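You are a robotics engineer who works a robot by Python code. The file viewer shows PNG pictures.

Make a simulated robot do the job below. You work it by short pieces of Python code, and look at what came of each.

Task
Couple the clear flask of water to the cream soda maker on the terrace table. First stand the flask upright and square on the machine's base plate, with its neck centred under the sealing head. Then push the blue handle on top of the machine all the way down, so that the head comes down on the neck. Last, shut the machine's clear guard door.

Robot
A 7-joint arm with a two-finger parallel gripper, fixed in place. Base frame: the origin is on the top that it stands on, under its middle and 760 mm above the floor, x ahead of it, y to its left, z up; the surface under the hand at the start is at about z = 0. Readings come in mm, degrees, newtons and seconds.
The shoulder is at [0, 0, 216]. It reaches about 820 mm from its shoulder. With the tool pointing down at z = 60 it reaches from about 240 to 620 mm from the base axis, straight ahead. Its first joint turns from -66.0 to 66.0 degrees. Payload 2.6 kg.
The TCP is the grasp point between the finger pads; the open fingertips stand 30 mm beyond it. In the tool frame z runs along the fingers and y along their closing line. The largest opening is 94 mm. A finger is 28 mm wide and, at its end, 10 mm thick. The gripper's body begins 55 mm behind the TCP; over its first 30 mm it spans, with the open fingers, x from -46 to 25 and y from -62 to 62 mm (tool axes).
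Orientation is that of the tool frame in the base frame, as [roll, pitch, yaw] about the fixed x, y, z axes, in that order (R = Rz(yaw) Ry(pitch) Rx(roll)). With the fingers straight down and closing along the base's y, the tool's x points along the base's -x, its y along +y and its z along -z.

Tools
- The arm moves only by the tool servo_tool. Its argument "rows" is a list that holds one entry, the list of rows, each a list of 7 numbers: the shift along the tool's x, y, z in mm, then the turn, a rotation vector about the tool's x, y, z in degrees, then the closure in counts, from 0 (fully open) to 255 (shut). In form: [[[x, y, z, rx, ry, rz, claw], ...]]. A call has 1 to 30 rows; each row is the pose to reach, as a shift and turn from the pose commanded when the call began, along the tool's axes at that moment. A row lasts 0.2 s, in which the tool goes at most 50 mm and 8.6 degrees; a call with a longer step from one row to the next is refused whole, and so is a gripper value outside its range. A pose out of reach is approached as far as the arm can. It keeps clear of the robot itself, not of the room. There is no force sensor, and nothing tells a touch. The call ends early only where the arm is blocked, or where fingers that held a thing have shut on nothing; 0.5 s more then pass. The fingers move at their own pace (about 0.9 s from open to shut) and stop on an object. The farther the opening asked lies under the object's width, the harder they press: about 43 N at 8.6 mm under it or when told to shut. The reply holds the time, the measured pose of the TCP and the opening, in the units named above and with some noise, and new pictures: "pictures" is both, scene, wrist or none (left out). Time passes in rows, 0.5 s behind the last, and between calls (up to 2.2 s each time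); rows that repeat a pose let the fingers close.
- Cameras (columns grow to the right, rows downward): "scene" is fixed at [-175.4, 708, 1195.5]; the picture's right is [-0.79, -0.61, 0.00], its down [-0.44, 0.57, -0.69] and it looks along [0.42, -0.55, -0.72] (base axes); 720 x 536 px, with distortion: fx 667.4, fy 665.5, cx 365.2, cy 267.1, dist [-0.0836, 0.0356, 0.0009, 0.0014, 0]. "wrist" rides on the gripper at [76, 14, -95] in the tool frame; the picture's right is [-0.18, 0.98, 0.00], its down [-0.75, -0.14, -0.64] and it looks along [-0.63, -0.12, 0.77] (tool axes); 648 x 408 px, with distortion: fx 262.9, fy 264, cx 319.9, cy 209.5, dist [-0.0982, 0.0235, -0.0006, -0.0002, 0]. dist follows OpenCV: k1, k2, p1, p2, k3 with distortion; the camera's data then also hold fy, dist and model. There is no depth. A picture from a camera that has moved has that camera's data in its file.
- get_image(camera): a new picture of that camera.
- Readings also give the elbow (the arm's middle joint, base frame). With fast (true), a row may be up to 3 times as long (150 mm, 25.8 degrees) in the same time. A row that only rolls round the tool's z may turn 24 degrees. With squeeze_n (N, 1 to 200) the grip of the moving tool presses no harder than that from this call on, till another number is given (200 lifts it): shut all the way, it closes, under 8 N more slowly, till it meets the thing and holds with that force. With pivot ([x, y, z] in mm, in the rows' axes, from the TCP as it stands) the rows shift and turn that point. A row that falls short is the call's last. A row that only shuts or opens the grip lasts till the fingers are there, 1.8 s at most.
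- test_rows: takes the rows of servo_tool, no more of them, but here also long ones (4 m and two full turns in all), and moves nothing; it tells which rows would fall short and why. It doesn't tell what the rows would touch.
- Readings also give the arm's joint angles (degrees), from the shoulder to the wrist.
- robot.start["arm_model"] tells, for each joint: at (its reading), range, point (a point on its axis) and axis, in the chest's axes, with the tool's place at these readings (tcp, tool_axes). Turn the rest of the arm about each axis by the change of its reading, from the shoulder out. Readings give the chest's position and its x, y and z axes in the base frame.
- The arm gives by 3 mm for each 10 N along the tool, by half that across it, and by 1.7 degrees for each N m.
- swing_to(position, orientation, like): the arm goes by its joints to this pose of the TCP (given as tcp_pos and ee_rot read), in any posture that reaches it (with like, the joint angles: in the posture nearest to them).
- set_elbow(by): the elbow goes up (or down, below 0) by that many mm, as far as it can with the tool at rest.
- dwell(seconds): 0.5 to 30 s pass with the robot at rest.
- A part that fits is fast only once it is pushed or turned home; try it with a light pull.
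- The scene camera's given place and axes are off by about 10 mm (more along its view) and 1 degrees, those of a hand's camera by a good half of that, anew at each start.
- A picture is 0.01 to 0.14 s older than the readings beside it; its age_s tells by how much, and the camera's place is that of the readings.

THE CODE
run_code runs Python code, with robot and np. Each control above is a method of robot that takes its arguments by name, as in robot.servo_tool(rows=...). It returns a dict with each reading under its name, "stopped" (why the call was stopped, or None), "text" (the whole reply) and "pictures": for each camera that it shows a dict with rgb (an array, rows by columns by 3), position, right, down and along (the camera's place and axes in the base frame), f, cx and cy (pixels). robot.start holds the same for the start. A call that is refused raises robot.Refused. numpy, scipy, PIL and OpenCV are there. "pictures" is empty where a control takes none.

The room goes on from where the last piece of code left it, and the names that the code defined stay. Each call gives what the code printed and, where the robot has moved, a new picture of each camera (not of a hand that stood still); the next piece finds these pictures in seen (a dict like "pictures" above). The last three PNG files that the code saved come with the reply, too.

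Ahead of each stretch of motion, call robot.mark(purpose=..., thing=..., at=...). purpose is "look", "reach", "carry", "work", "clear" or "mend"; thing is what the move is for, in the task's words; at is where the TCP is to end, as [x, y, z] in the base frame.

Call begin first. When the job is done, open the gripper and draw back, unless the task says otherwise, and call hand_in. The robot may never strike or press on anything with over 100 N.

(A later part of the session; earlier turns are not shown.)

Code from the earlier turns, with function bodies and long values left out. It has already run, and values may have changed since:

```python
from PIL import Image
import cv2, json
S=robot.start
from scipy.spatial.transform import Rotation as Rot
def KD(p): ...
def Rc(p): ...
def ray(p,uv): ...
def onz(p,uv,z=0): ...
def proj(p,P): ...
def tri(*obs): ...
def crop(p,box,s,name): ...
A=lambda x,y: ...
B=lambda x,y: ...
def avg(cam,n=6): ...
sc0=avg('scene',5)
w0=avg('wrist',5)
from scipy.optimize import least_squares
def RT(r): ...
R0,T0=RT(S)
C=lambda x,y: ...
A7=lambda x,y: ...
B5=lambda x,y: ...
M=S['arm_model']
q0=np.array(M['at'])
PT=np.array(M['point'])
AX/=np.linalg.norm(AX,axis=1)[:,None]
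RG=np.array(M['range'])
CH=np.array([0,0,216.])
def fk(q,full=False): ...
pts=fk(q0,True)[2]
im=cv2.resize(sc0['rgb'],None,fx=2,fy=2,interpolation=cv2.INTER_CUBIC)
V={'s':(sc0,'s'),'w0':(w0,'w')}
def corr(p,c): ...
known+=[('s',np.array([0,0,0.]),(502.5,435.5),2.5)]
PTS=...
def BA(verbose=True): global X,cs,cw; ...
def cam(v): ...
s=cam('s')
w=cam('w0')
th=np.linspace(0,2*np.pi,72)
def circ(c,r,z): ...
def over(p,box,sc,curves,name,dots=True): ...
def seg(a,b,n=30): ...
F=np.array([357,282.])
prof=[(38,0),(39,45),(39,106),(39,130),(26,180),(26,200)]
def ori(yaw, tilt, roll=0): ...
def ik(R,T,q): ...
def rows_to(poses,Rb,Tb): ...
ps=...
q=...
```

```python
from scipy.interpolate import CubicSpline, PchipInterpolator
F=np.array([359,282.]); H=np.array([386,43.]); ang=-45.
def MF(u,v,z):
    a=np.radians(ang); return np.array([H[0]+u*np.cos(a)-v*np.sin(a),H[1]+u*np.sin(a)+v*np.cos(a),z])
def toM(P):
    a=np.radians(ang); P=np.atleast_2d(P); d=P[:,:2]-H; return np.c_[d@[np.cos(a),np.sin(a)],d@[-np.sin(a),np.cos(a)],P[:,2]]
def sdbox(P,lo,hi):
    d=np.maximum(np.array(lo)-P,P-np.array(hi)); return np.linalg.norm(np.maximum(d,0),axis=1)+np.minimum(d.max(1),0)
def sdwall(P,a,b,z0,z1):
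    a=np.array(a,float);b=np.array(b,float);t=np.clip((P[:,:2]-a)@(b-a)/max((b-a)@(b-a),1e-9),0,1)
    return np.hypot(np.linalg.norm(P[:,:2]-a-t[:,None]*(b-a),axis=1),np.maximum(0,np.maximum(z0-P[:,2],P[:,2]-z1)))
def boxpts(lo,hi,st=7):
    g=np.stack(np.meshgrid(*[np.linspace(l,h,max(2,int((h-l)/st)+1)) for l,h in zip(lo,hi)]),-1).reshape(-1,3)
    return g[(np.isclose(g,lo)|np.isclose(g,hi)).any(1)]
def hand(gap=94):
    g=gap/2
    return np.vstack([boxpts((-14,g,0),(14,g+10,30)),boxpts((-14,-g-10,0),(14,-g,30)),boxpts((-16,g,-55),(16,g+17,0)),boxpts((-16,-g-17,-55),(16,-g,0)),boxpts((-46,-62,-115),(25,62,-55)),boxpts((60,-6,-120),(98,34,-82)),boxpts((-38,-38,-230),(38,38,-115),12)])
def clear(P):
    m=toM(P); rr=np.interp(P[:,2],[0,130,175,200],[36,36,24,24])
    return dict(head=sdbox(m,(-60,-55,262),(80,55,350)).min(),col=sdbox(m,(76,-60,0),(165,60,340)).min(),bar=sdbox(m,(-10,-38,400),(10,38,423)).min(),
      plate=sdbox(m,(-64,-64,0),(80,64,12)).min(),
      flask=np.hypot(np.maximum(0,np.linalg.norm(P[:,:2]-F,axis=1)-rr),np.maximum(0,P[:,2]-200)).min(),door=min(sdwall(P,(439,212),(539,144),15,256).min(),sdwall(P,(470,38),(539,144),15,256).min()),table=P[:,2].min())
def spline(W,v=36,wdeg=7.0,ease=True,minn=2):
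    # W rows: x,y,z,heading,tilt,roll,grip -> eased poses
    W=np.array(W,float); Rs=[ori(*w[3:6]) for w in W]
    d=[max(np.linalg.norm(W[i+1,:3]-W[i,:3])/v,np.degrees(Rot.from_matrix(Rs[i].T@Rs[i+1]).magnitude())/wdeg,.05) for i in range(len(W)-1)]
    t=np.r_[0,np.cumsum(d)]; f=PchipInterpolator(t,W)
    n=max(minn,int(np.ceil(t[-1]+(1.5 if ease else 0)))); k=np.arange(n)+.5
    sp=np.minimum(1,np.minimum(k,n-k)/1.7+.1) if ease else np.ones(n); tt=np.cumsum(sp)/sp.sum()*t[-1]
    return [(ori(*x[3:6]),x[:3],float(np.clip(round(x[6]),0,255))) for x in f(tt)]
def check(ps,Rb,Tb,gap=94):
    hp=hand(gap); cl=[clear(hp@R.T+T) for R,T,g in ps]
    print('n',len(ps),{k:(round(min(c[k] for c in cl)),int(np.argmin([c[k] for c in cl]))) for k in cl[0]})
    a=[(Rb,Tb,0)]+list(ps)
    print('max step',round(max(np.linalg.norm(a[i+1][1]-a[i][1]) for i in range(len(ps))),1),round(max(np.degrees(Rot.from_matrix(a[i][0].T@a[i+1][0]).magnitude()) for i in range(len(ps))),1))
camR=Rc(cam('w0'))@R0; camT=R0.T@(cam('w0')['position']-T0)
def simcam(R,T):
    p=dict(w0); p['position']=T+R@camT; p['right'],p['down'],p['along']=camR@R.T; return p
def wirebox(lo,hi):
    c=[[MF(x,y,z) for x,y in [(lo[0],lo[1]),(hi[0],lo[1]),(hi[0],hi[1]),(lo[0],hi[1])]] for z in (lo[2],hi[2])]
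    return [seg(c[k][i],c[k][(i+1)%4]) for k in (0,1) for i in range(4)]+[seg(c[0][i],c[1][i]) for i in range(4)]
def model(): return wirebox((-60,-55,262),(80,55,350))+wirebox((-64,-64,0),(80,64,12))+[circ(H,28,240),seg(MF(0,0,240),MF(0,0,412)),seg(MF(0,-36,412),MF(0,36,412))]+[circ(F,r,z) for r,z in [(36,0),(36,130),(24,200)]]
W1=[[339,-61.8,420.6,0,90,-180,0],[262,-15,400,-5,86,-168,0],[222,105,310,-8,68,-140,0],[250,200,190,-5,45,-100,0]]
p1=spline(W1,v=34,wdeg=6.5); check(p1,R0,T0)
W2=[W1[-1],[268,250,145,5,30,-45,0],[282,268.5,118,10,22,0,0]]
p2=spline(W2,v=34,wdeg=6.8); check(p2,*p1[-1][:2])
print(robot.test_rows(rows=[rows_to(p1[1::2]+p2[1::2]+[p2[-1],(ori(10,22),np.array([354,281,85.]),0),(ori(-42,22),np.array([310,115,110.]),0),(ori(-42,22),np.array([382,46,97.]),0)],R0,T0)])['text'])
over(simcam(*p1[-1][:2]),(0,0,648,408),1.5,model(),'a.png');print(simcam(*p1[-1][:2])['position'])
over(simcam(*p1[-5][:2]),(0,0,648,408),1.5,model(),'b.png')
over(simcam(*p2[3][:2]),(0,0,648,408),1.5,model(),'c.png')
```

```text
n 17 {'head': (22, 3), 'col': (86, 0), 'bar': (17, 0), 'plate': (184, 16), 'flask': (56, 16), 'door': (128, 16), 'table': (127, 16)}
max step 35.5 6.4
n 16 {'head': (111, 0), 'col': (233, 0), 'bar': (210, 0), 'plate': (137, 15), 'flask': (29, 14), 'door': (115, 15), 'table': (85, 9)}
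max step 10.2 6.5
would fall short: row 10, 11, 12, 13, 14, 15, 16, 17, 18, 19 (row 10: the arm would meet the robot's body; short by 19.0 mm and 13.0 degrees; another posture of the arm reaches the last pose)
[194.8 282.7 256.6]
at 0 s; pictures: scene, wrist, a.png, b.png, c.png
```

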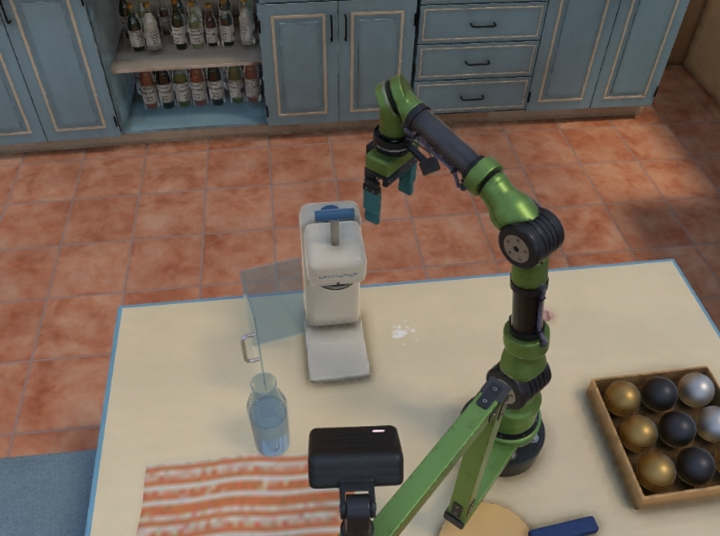

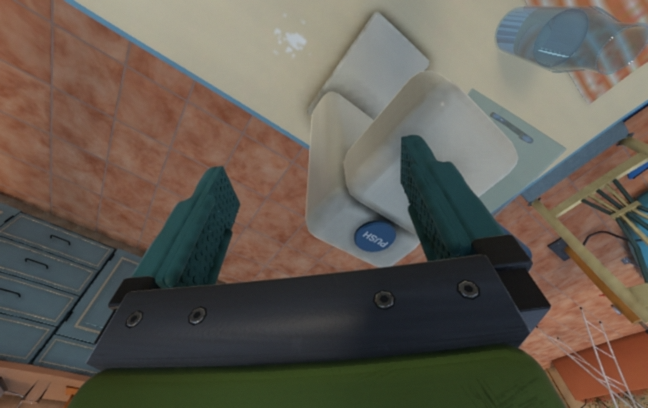

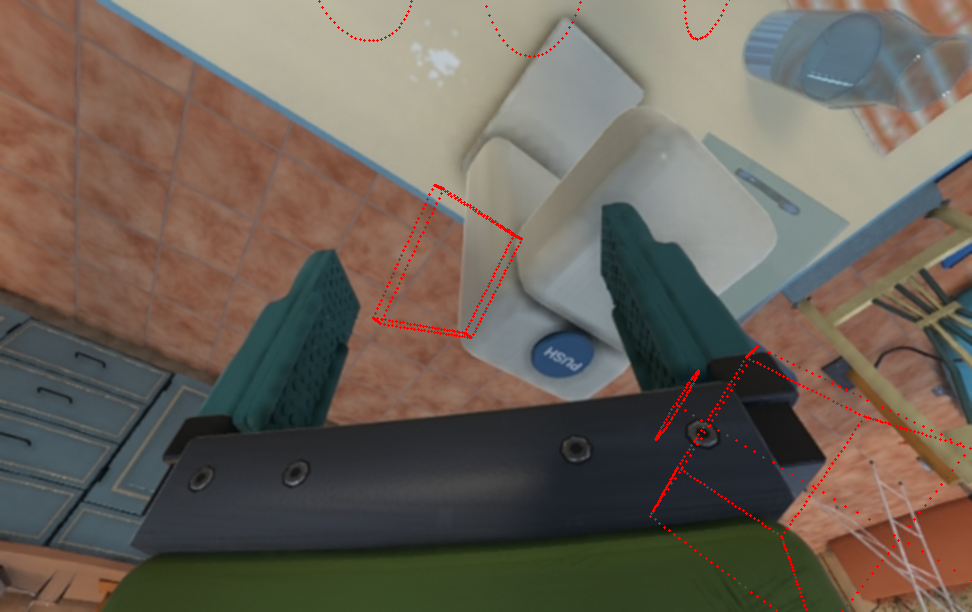

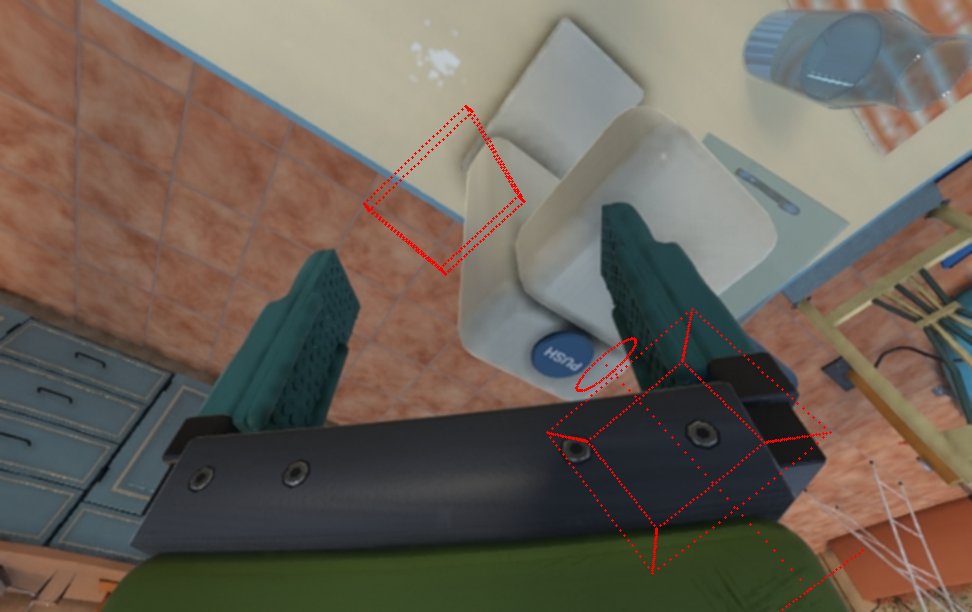

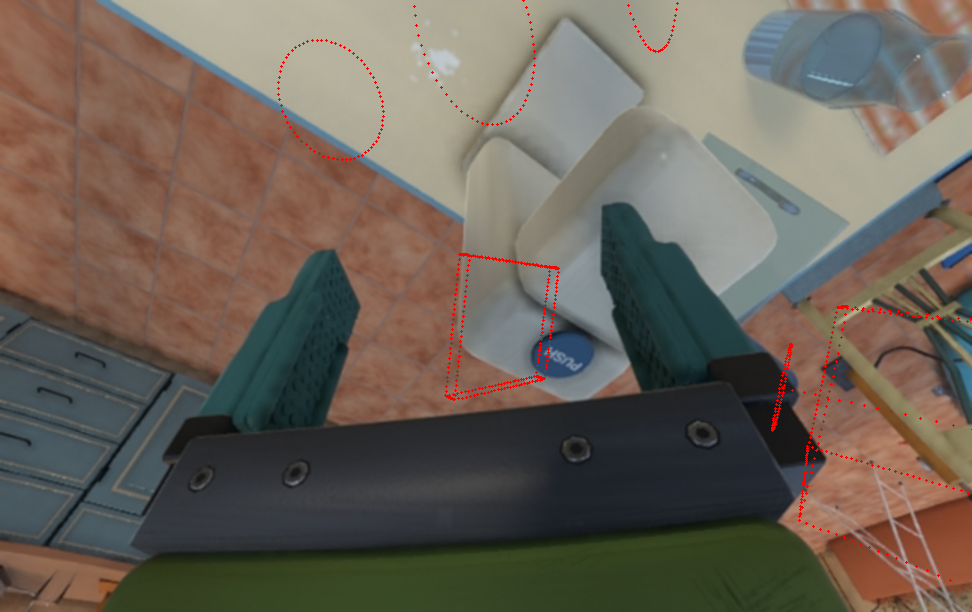

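```python
def iks(ps,q,show=1):
    for i,(R,T,g) in enumerate(ps):
        q,e=ik(R,T,q)
        if i%show==0 or i==len(ps)-1: P=fk(q,True)[2]; print(i,q,round(e,1),'elbow',P[3],'wrist',P[5])
    return q
TI=24; 
def gp(c,z,hd,back=10,ti=None):
    R=ori(hd,ti or TI,-180); return [*(np.array([c[0],c[1],z])-R[:,2]*back),hd,ti or TI,-180]
W1=[[339,-61.8,420.6,0,90,-180,0],[262,-15,402,-5,84,-180,0],[232,85,325,-14,60,-180,0],[252,170,225,-18,38,-180,0]]
p1=spline(W1,v=34,wdeg=6.5); check(p1,R0,T0)
W2=[W1[-1],[268,235,155,0,28,-180,0],gp(F,82,12,85)+[0]]
p2=spline(W2,v=34,wdeg=6.8); check(p2,*p1[-1][:2])
W3=[W2[-1],gp(F,82,12)+[0]]
p3=spline(W3); check(p3,*p2[-1][:2])
W4=[W3[-1],gp(F,105,12)+[0],gp((335,200),105,-15)+[0],gp(MF(-100,0,0),105,-38)+[0],gp(H,105,-40)+[0],gp(H,94,-40)+[0],gp(H,94,-40,85)+[0]]
p4=spline(W4); check(p4,*p3[-1][:2],71)
print(robot.test_rows(rows=[rows_to(p1[1::2]+p2[1::2]+p3[1::2]+p4[1::2],R0,T0)])['text'])
iks(p1+p2+p3+p4,q0,3)
over(simcam(*p1[-1][:2]),(0,0,648,408),1.5,model(),'a.png');print(simcam(*p1[-1][:2])['position'])
over(simcam(*p1[-5][:2]),(0,0,648,408),1.5,model(),'b.png')
over(simcam(*p2[-1][:2]),(0,0,648,408),1.5,model(),'c.png')
```

```text
n 13 {'head': (31, 3), 'col': (87, 0), 'bar': (18, 0), 'plate': (201, 12), 'flask': (68, 12), 'door': (139, 12), 'table': (195, 12)}
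max step 33.7 6.7
n 7 {'head': (90, 0), 'col': (209, 0), 'bar': (201, 0), 'plate': (133, 6), 'flask': (25, 4), 'door': (112, 6), 'table': (60, 6)}
max step 27.9 5.8
n 4 {'head': (150, 2), 'col': (218, 3), 'bar': (287, 1), 'plate': (106, 3), 'flask': (10, 3), 'door': (49, 3), 'table': (30, 3)}
max step 26.8 0.0
n 15 {'head': (76, 11), 'col': (48, 11), 'bar': (223, 11), 'plate': (63, 12), 'flask': (0, 0), 'door': (44, 11), 'table': (44, 12)}
max step 44.3 8.4
every row is in reach
0 [  9.6   1.   -0.3  76.5 -45.6 127.9 -55. ] 0.0 elbow [ 32.6  -5.7 525.5] wrist [324.8 -56.6 619.7]
3 [  8.4 -17.9   4.9  98.6 -35.5 112.5 -34.7] 0.0 elbow [-67.9  12.4 519.5] wrist [233.1  -5.6 596.8]
6 [  9.8 -34.6  19.7 120.1 -21.2  83.3  -3.3] 0.0 elbow [-150.7   35.7  486. ] wrist [154.5  79.3 528.7]
9 [ 17.3 -44.5  43.8 133.8 -10.7  57.2  24.7] 0.0 elbow [-188.    78.8  451.2] wrist [111.6 161.5 435.5]
12 [ 31.  -53.3  69.3 137.8  -0.1  39.2  43.4] 0.0 elbow [-194.7  147.4  409. ] wrist [102.1 218.8 348.1]
15 [ 35.4 -57.4  85.2 141.1  10.1  17.   52.1] 0.0 elbow [-195.5  173.3  385.2] wrist [ 91.  233.9 279.8]
18 [ 46.5 -60.9 103.5 142.7  19.7 -15.   62.9] 0.0 elbow [-169.1  217.4  361. ] wrist [100.8 229.9 206.4]
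21 [ 58.4 -62.9 110.1 137.9  20.1 -24.4  66.3] 0.0 elbow [-124.8  252.3  348.8] wrist [137.8 235.  182.6]
24 [ 63.3 -69.1 106.8 133.    2.  -25.3  85.7] 0.0 elbow [-107.6  273.3  318.9] wrist [171.3 242.1 184.3]
27 [ 58.5 -69.8 104.9 134.1   0.9  -5.4  84.6] 0.0 elbow [-130.4  264.1  316.6] wrist [153.6 248.1 190.3]
30 [ 58.  -71.7 103.9 133.7  -0.6  20.4  83.7] 0.0 elbow [-134.3  265.7  306.9] wrist [153.9 250.5 190.3]
33 [ 64.  -84.   98.  137.9  38.2  25.1  46.2] 5.3 elbow [-110.5  289.6  244.6] wrist [183.5 202.9 190.8]
36 [ 64.  -84.   99.1 141.2  45.2  20.1  42.5] 53.3 elbow [-110.6  289.6  244. ] wrist [177.2 186.  186.6]
38 [ 63.6 -84.   93.7 136.5  34.6  29.9  44.2] 0.0 elbow [-112.5  288.6  246.6] wrist [186.5 210.4 209.8]
[144.4 222.4 221.3]
at 0 s; pictures: scene, wrist, a.png, b.png, c.png
```

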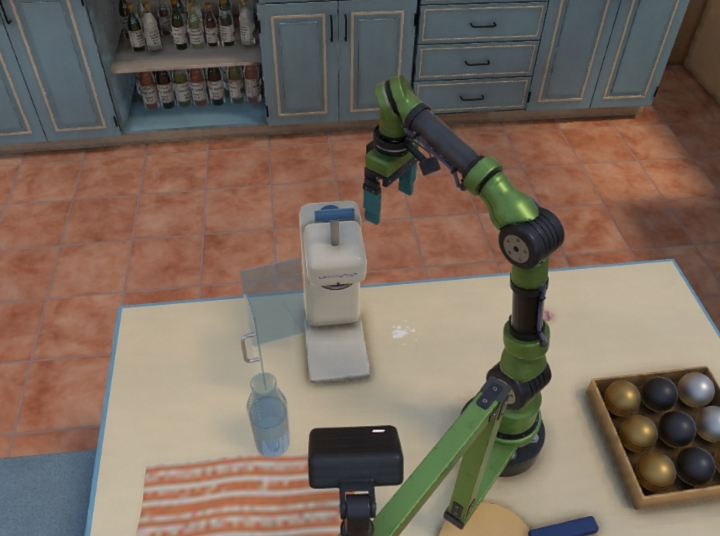

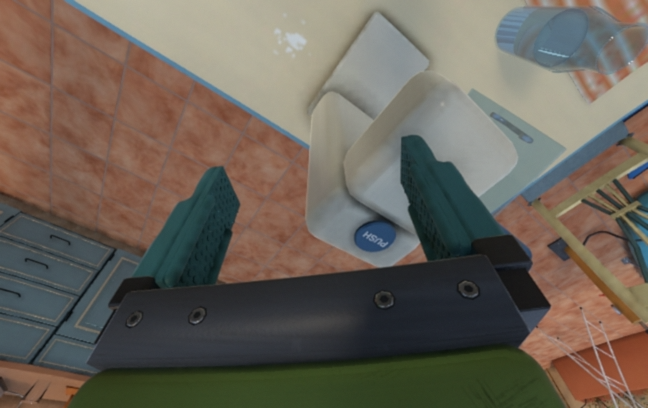

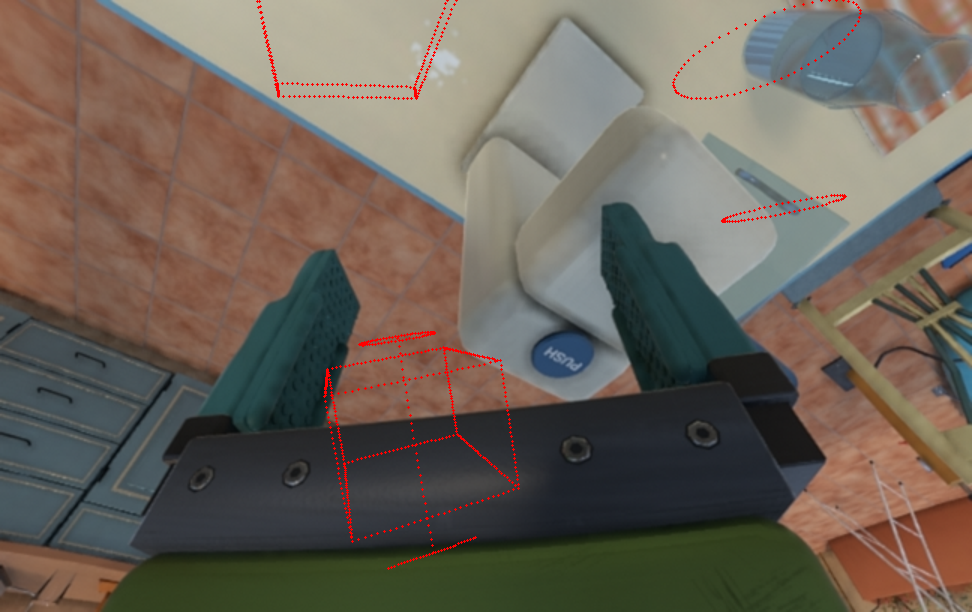

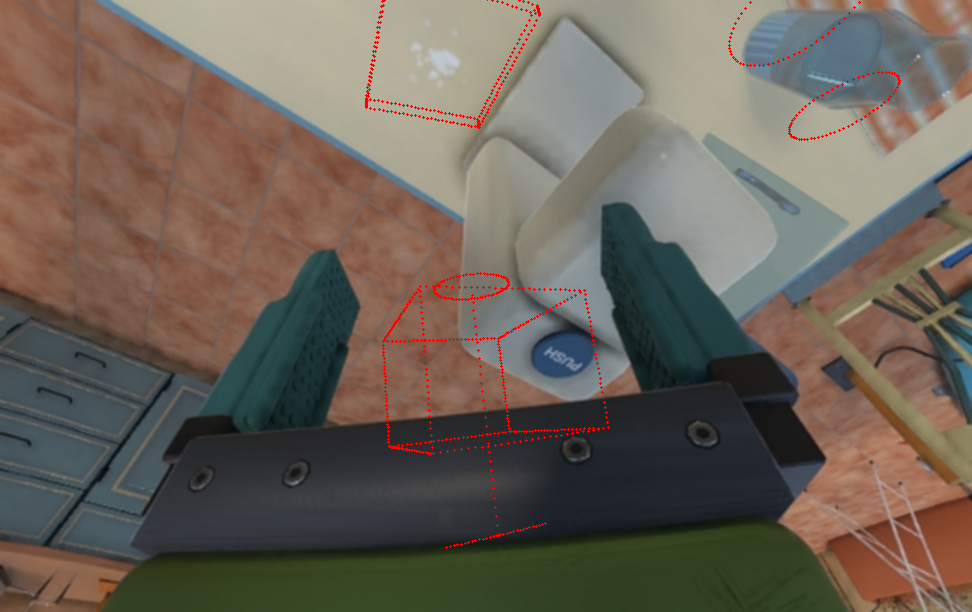

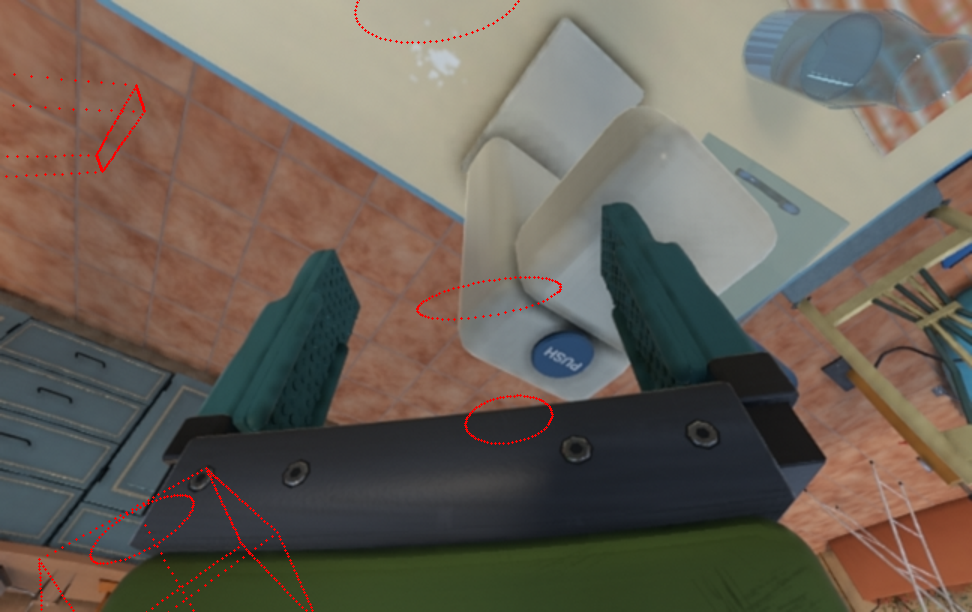

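```python
cur=[R0.copy(),T0.copy()]; LOG=[]
def go(ps,pictures='none',**kw):
    rows=rows_to(ps,*cur); r=robot.servo_tool(rows=[rows],pictures=pictures,**kw) if pictures!='none' else robot.servo_tool(rows=[rows],**kw)
    LOG.append(r); print(r['text']); 
    if r['stopped']: print('STOPPED',r['stopped']); cur[:]=RT(r)
    else: cur[:]=[ps[-1][0],ps[-1][1]]
    R,T=RT(r); print('err',T-ps[-1][1],Rot.from_matrix(R@ps[-1][0].T).as_rotvec(degrees=True))
    return r
def test(ps):
    st=int(np.ceil(len(ps)/29)); pp=ps[st-1::st]
    if len(ps)%st: pp=pp+[ps[-1]]
    t=robot.test_rows(rows=[rows_to(pp,*cur)])['text']; print(t); return t.startswith('every')
Wa=[[339,-61.8,420.6,0,90,-180,0],[262,-18,402,-4,80,-180,0],[232,70,325,-12,48,-180,0]]
pa=spline(Wa,v=34,wdeg=6.3); check(pa,*cur)
Wb=[Wa[-1],[255,175,215,-18,34,-180,0]]; pb=spline(Wb); check(pb,*pa[-1][:2])
Wc=[Wb[-1]]+W2[1:]; pc=spline(Wc)
if test(pa+pb+pc+p3+p4):
    robot.mark(purpose='reach',thing='clear flask of water',at=[350,280,86])
    ra=go(pa); V['w1']=(avg('wrist',4),'w'); s1=avg('scene',3)
    crop(V['w1'][0],(180,0,440,290),4,'a.png')
```

```text
n 10 {'head': (31, 4), 'col': (87, 0), 'bar': (18, 0), 'plate': (289, 9), 'flask': (191, 9), 'door': (189, 0), 'table': (293, 9)}
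max step 34.9 6.5
n 6 {'head': (47, 1), 'col': (161, 0), 'bar': (132, 0), 'plate': (192, 5), 'flask': (61, 5), 'door': (135, 5), 'table': (180, 5)}
max step 32.4 3.2
every row is in reach
time: 2.4
tcp_pos: [233.2, 68.1, 325.9]
ee_rot: [-179.6, 42.0, 168.1]
finger_gap: 94.1
joint angles: [11.3, -47.4, 25.2, 133.9, -14.0, 59.9, 8.1]
elbow: [-207.3, 53.3, 445.6]
joints allow a turn about the tool's z of: [100.0, -220.0]
chest position: [1.4, -0.2, 215.9]
chest axes: [[1.0, 0.0, 0.0], [0.0, 1.0, 0.0], [0.0, 0.0, 1.0]]
err [ 1.2 -1.9  0.9] [-0.3  0.1 -0.2]
at 2 s; pictures: scene, wrist, a.png
```

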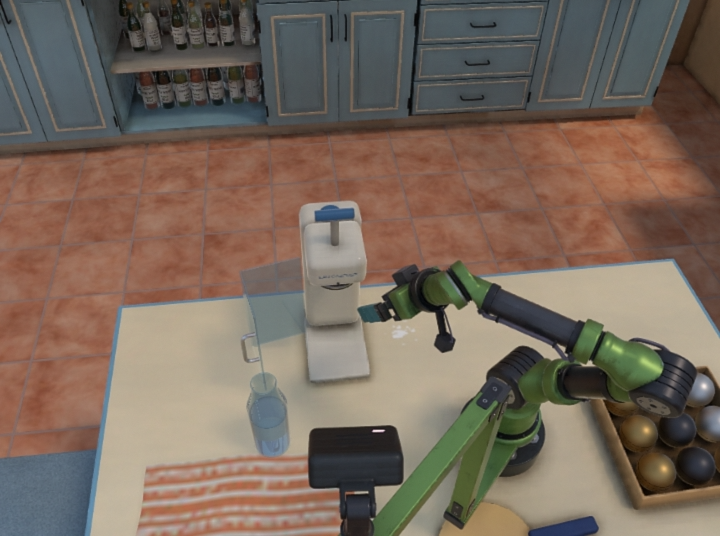

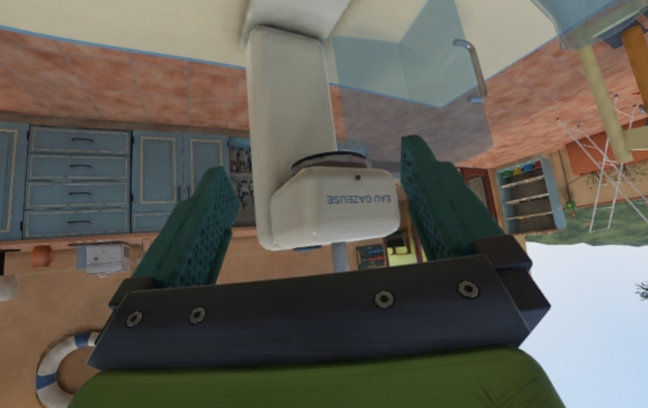

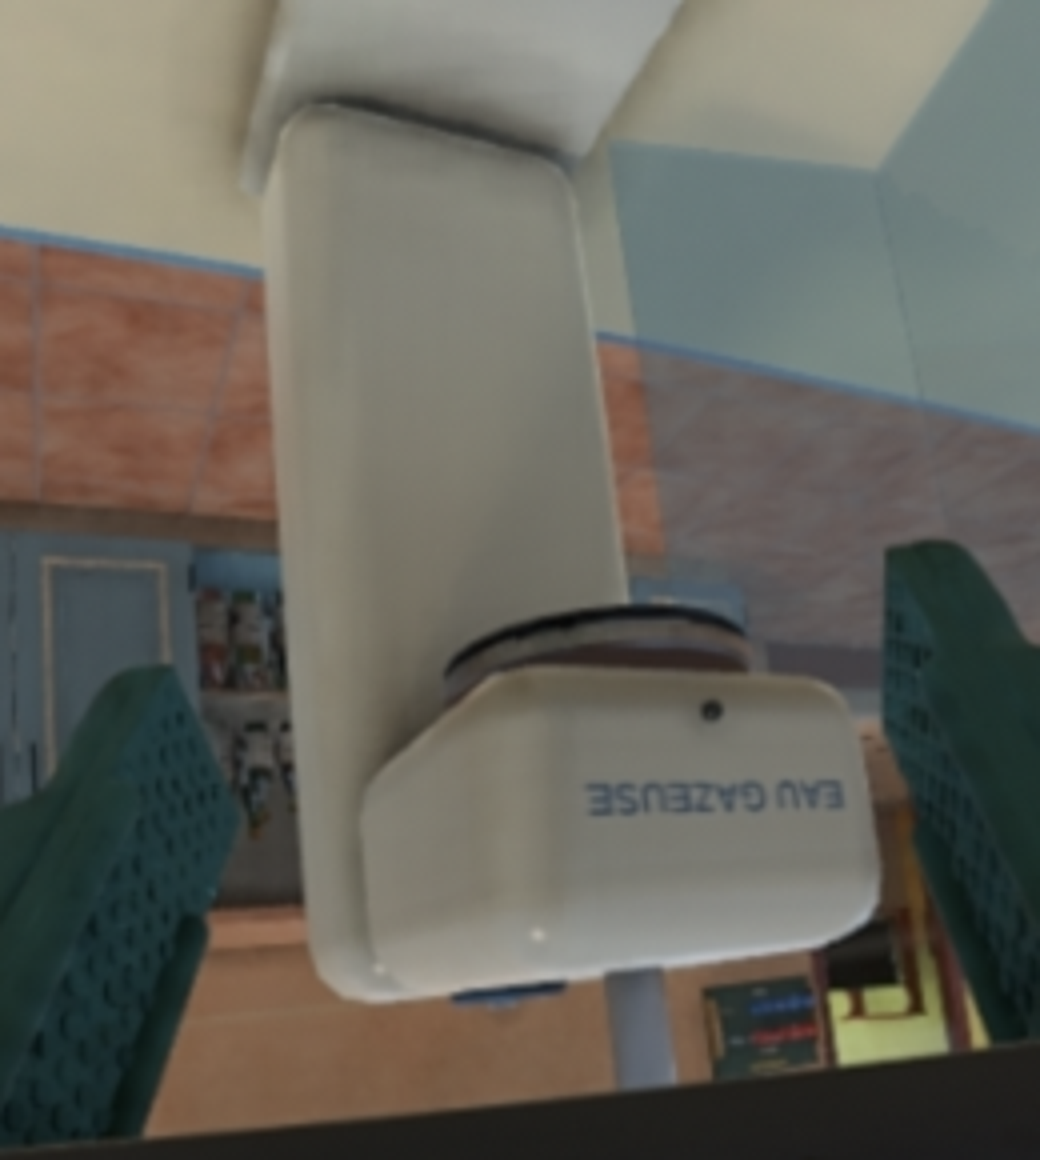

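```python
camR0=Rc(w0)@R0; camT0=R0.T@(w0['position']-T0)
def toolof(p):
    R=Rot.from_matrix(Rc(p).T@camR0).as_matrix(); return R,p['position']-R@camT0
print(toolof(V['w1'][0])[1], toolof(seen['wrist'])[1])
rb=go(pb); V['w2']=(avg('wrist',4),'w'); s2=avg('scene',3)
print(toolof(V['w2'][0])[1])
crop(V['w2'][0],(140,0,400,290),4,'a.png')
```

```text
[232.4  68.6 325.6] [232.4  68.6 325.6]
time: 5.0
tcp_pos: [253.5, 174.2, 216.1]
ee_rot: [-179.9, 56.0, 161.8]
finger_gap: 94.1
joint angles: [18.9, -24.0, 75.9, 138.9, -61.7, 50.2, 99.1]
elbow: [-105.7, 62.9, 502.1]
joints allow a turn about the tool's z of: [20.0, -270.0]
chest position: [1.4, -0.2, 215.9]
chest axes: [[1.0, 0.0, 0.0], [0.0, 1.0, 0.0], [0.0, 0.0, 1.0]]
err [-1.5 -0.8  1.1] [-0.1  0.  -0.3]
[253.4 172.9 216.1]
at 5 s; pictures: scene, wrist, a.png
```

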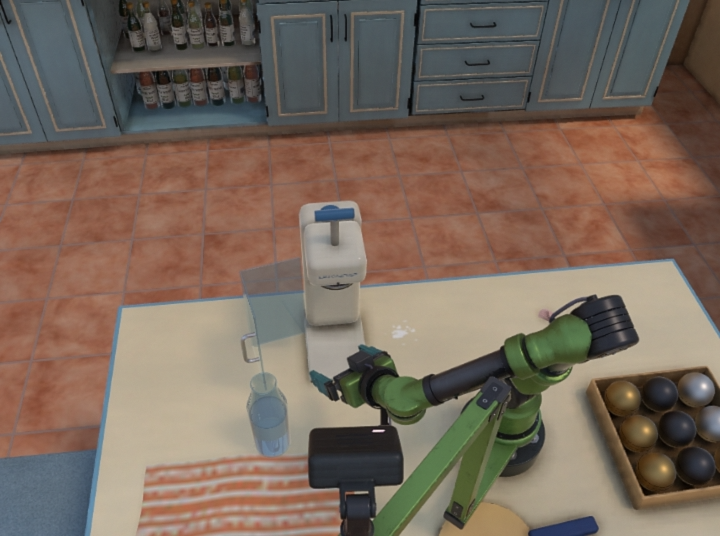

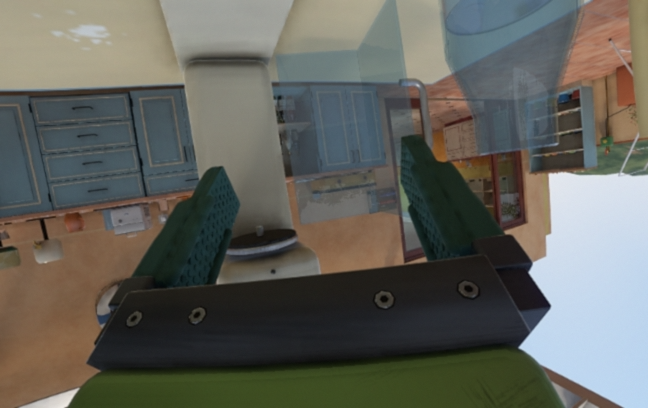

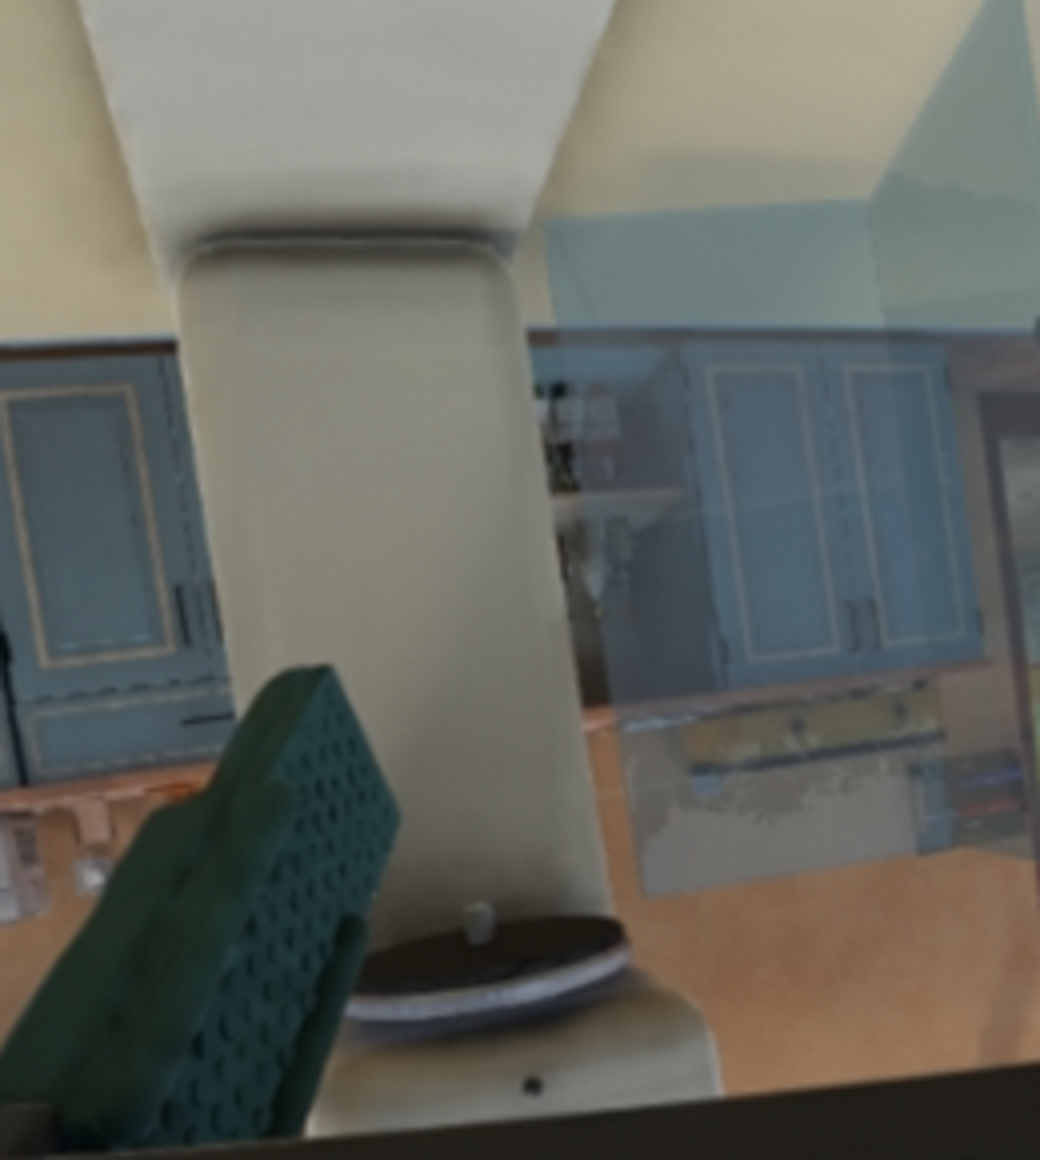

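```python
crop(V['w2'][0],(380,0,620,200),5,'a.png')
crop(V['w1'][0],(400,0,648,170),5,'b.png')
a=Image.fromarray(s1['rgb']).crop((345,280,435,350)).resize((900,700),Image.BICUBIC);b=Image.fromarray(s2['rgb']).crop((300,335,390,405)).resize((900,700),Image.BICUBIC)
Image.fromarray(np.vstack([a,b])).save('c.png')
for v,o in (('w1',(345,280)),('w2',(300,335))):
    R,T=toolof(V[v][0])
    for P in [(-14,47,30),(-14,57,30),(14,57,30),(-14,-47,30),(-14,-57,30)]: print(v,P,(proj(cam('s'),T+R@P)[0]+.5-o)*10)
```

```text
w1 (-14, 47, 30) [168.4 257.5]
w1 (-14, 57, 30) [124.3 286.2]
w1 (14, 57, 30) [202.3 426.2]
w1 (-14, -47, 30) [566.5  -2. ]
w1 (-14, -57, 30) [607.2 -28.6]
w2 (-14, 47, 30) [153.8 342. ]
w2 (-14, 57, 30) [105.7 368. ]
w2 (14, 57, 30) [158.  502.7]
w2 (-14, -47, 30) [591.4 104.6]
w2 (-14, -57, 30) [636.4  80.1]
at 5 s; pictures: a.png, b.png, c.png
```

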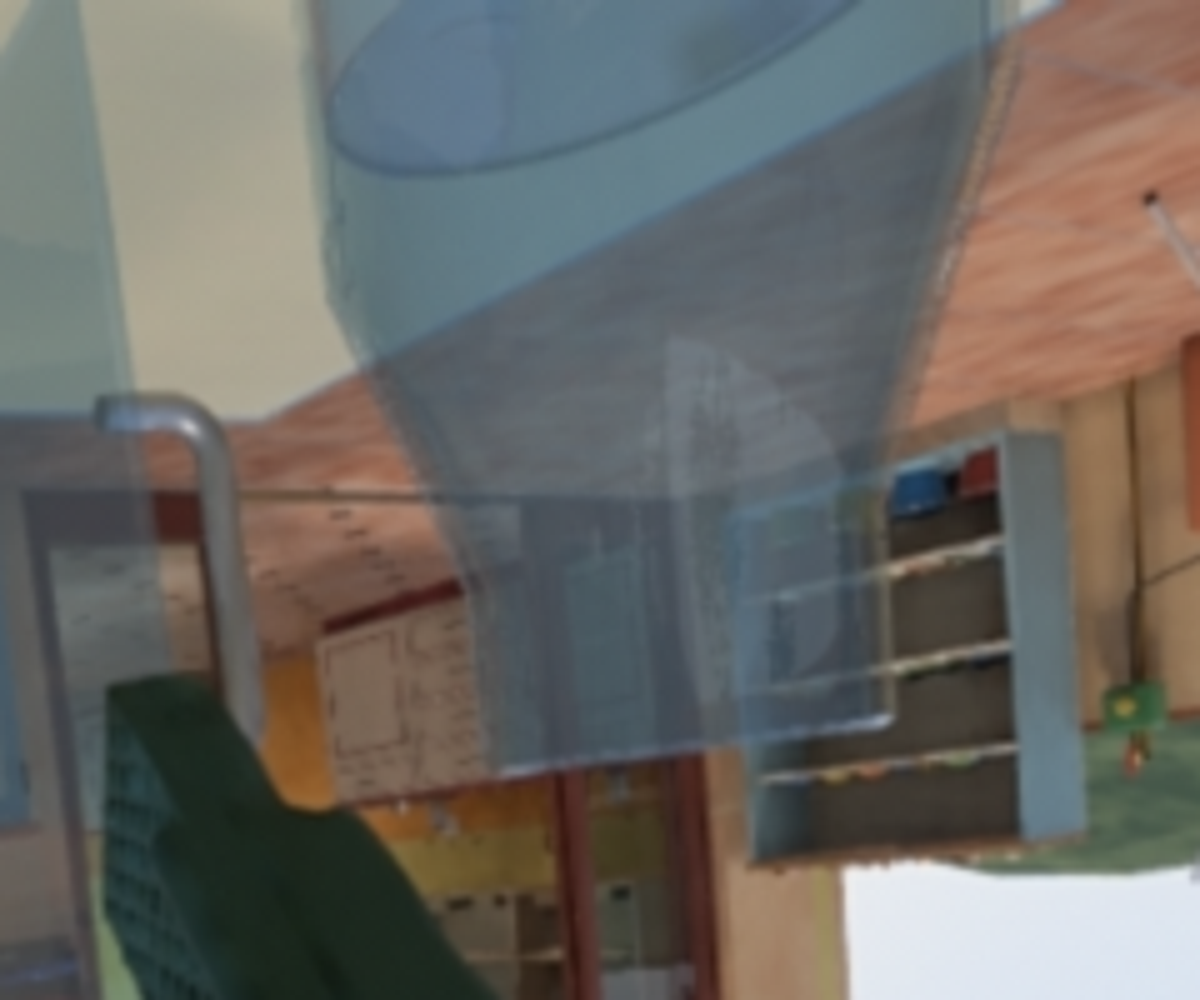

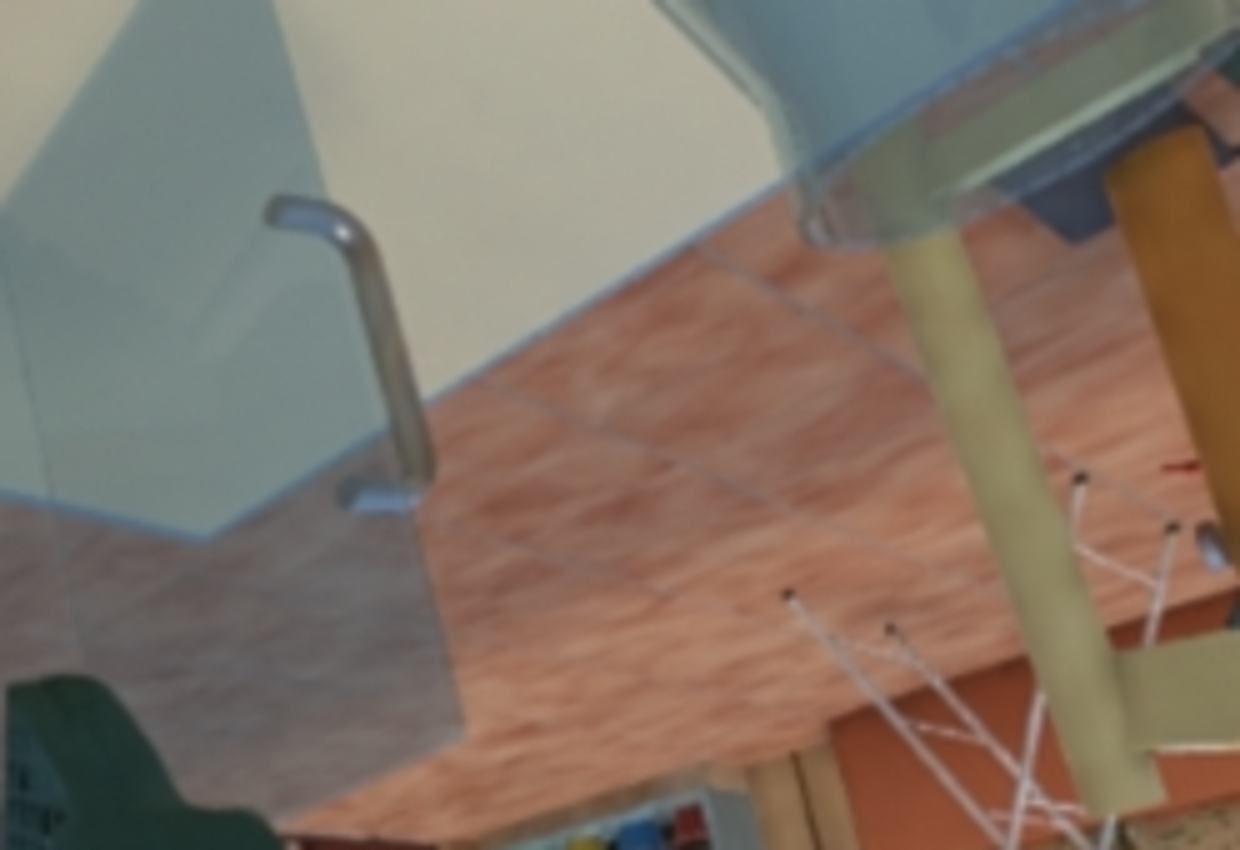

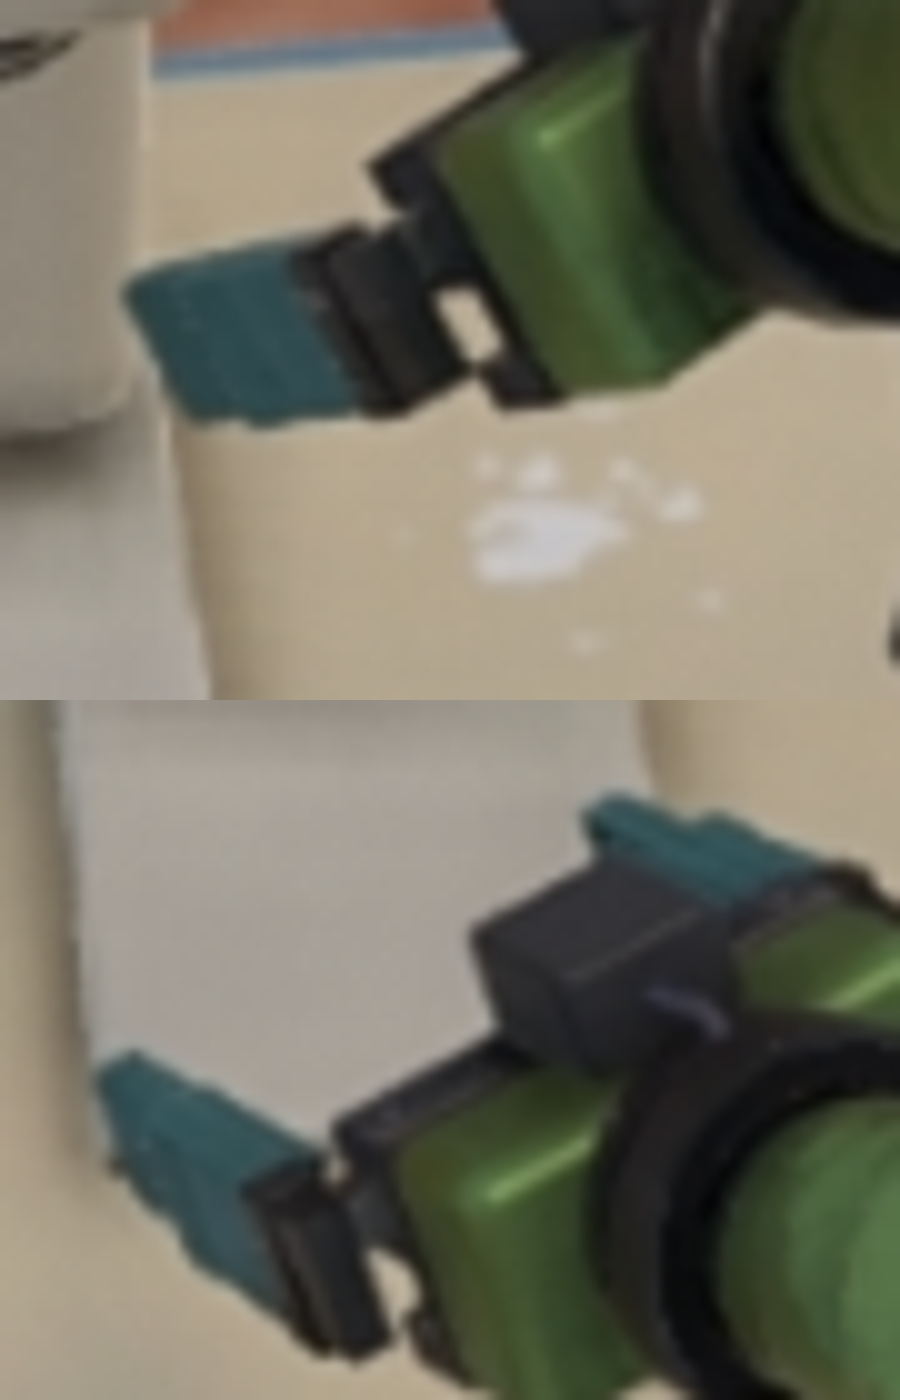

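```python
crop(V['w2'][0],(0,10,220,230),5,'a.png')
crop(V['w1'][0],(0,100,260,260),5,'b.png')
crop(sc0,(250,0,560,135),5,'c.png')
```

```text
at 5 s; pictures: a.png, b.png, c.png
```

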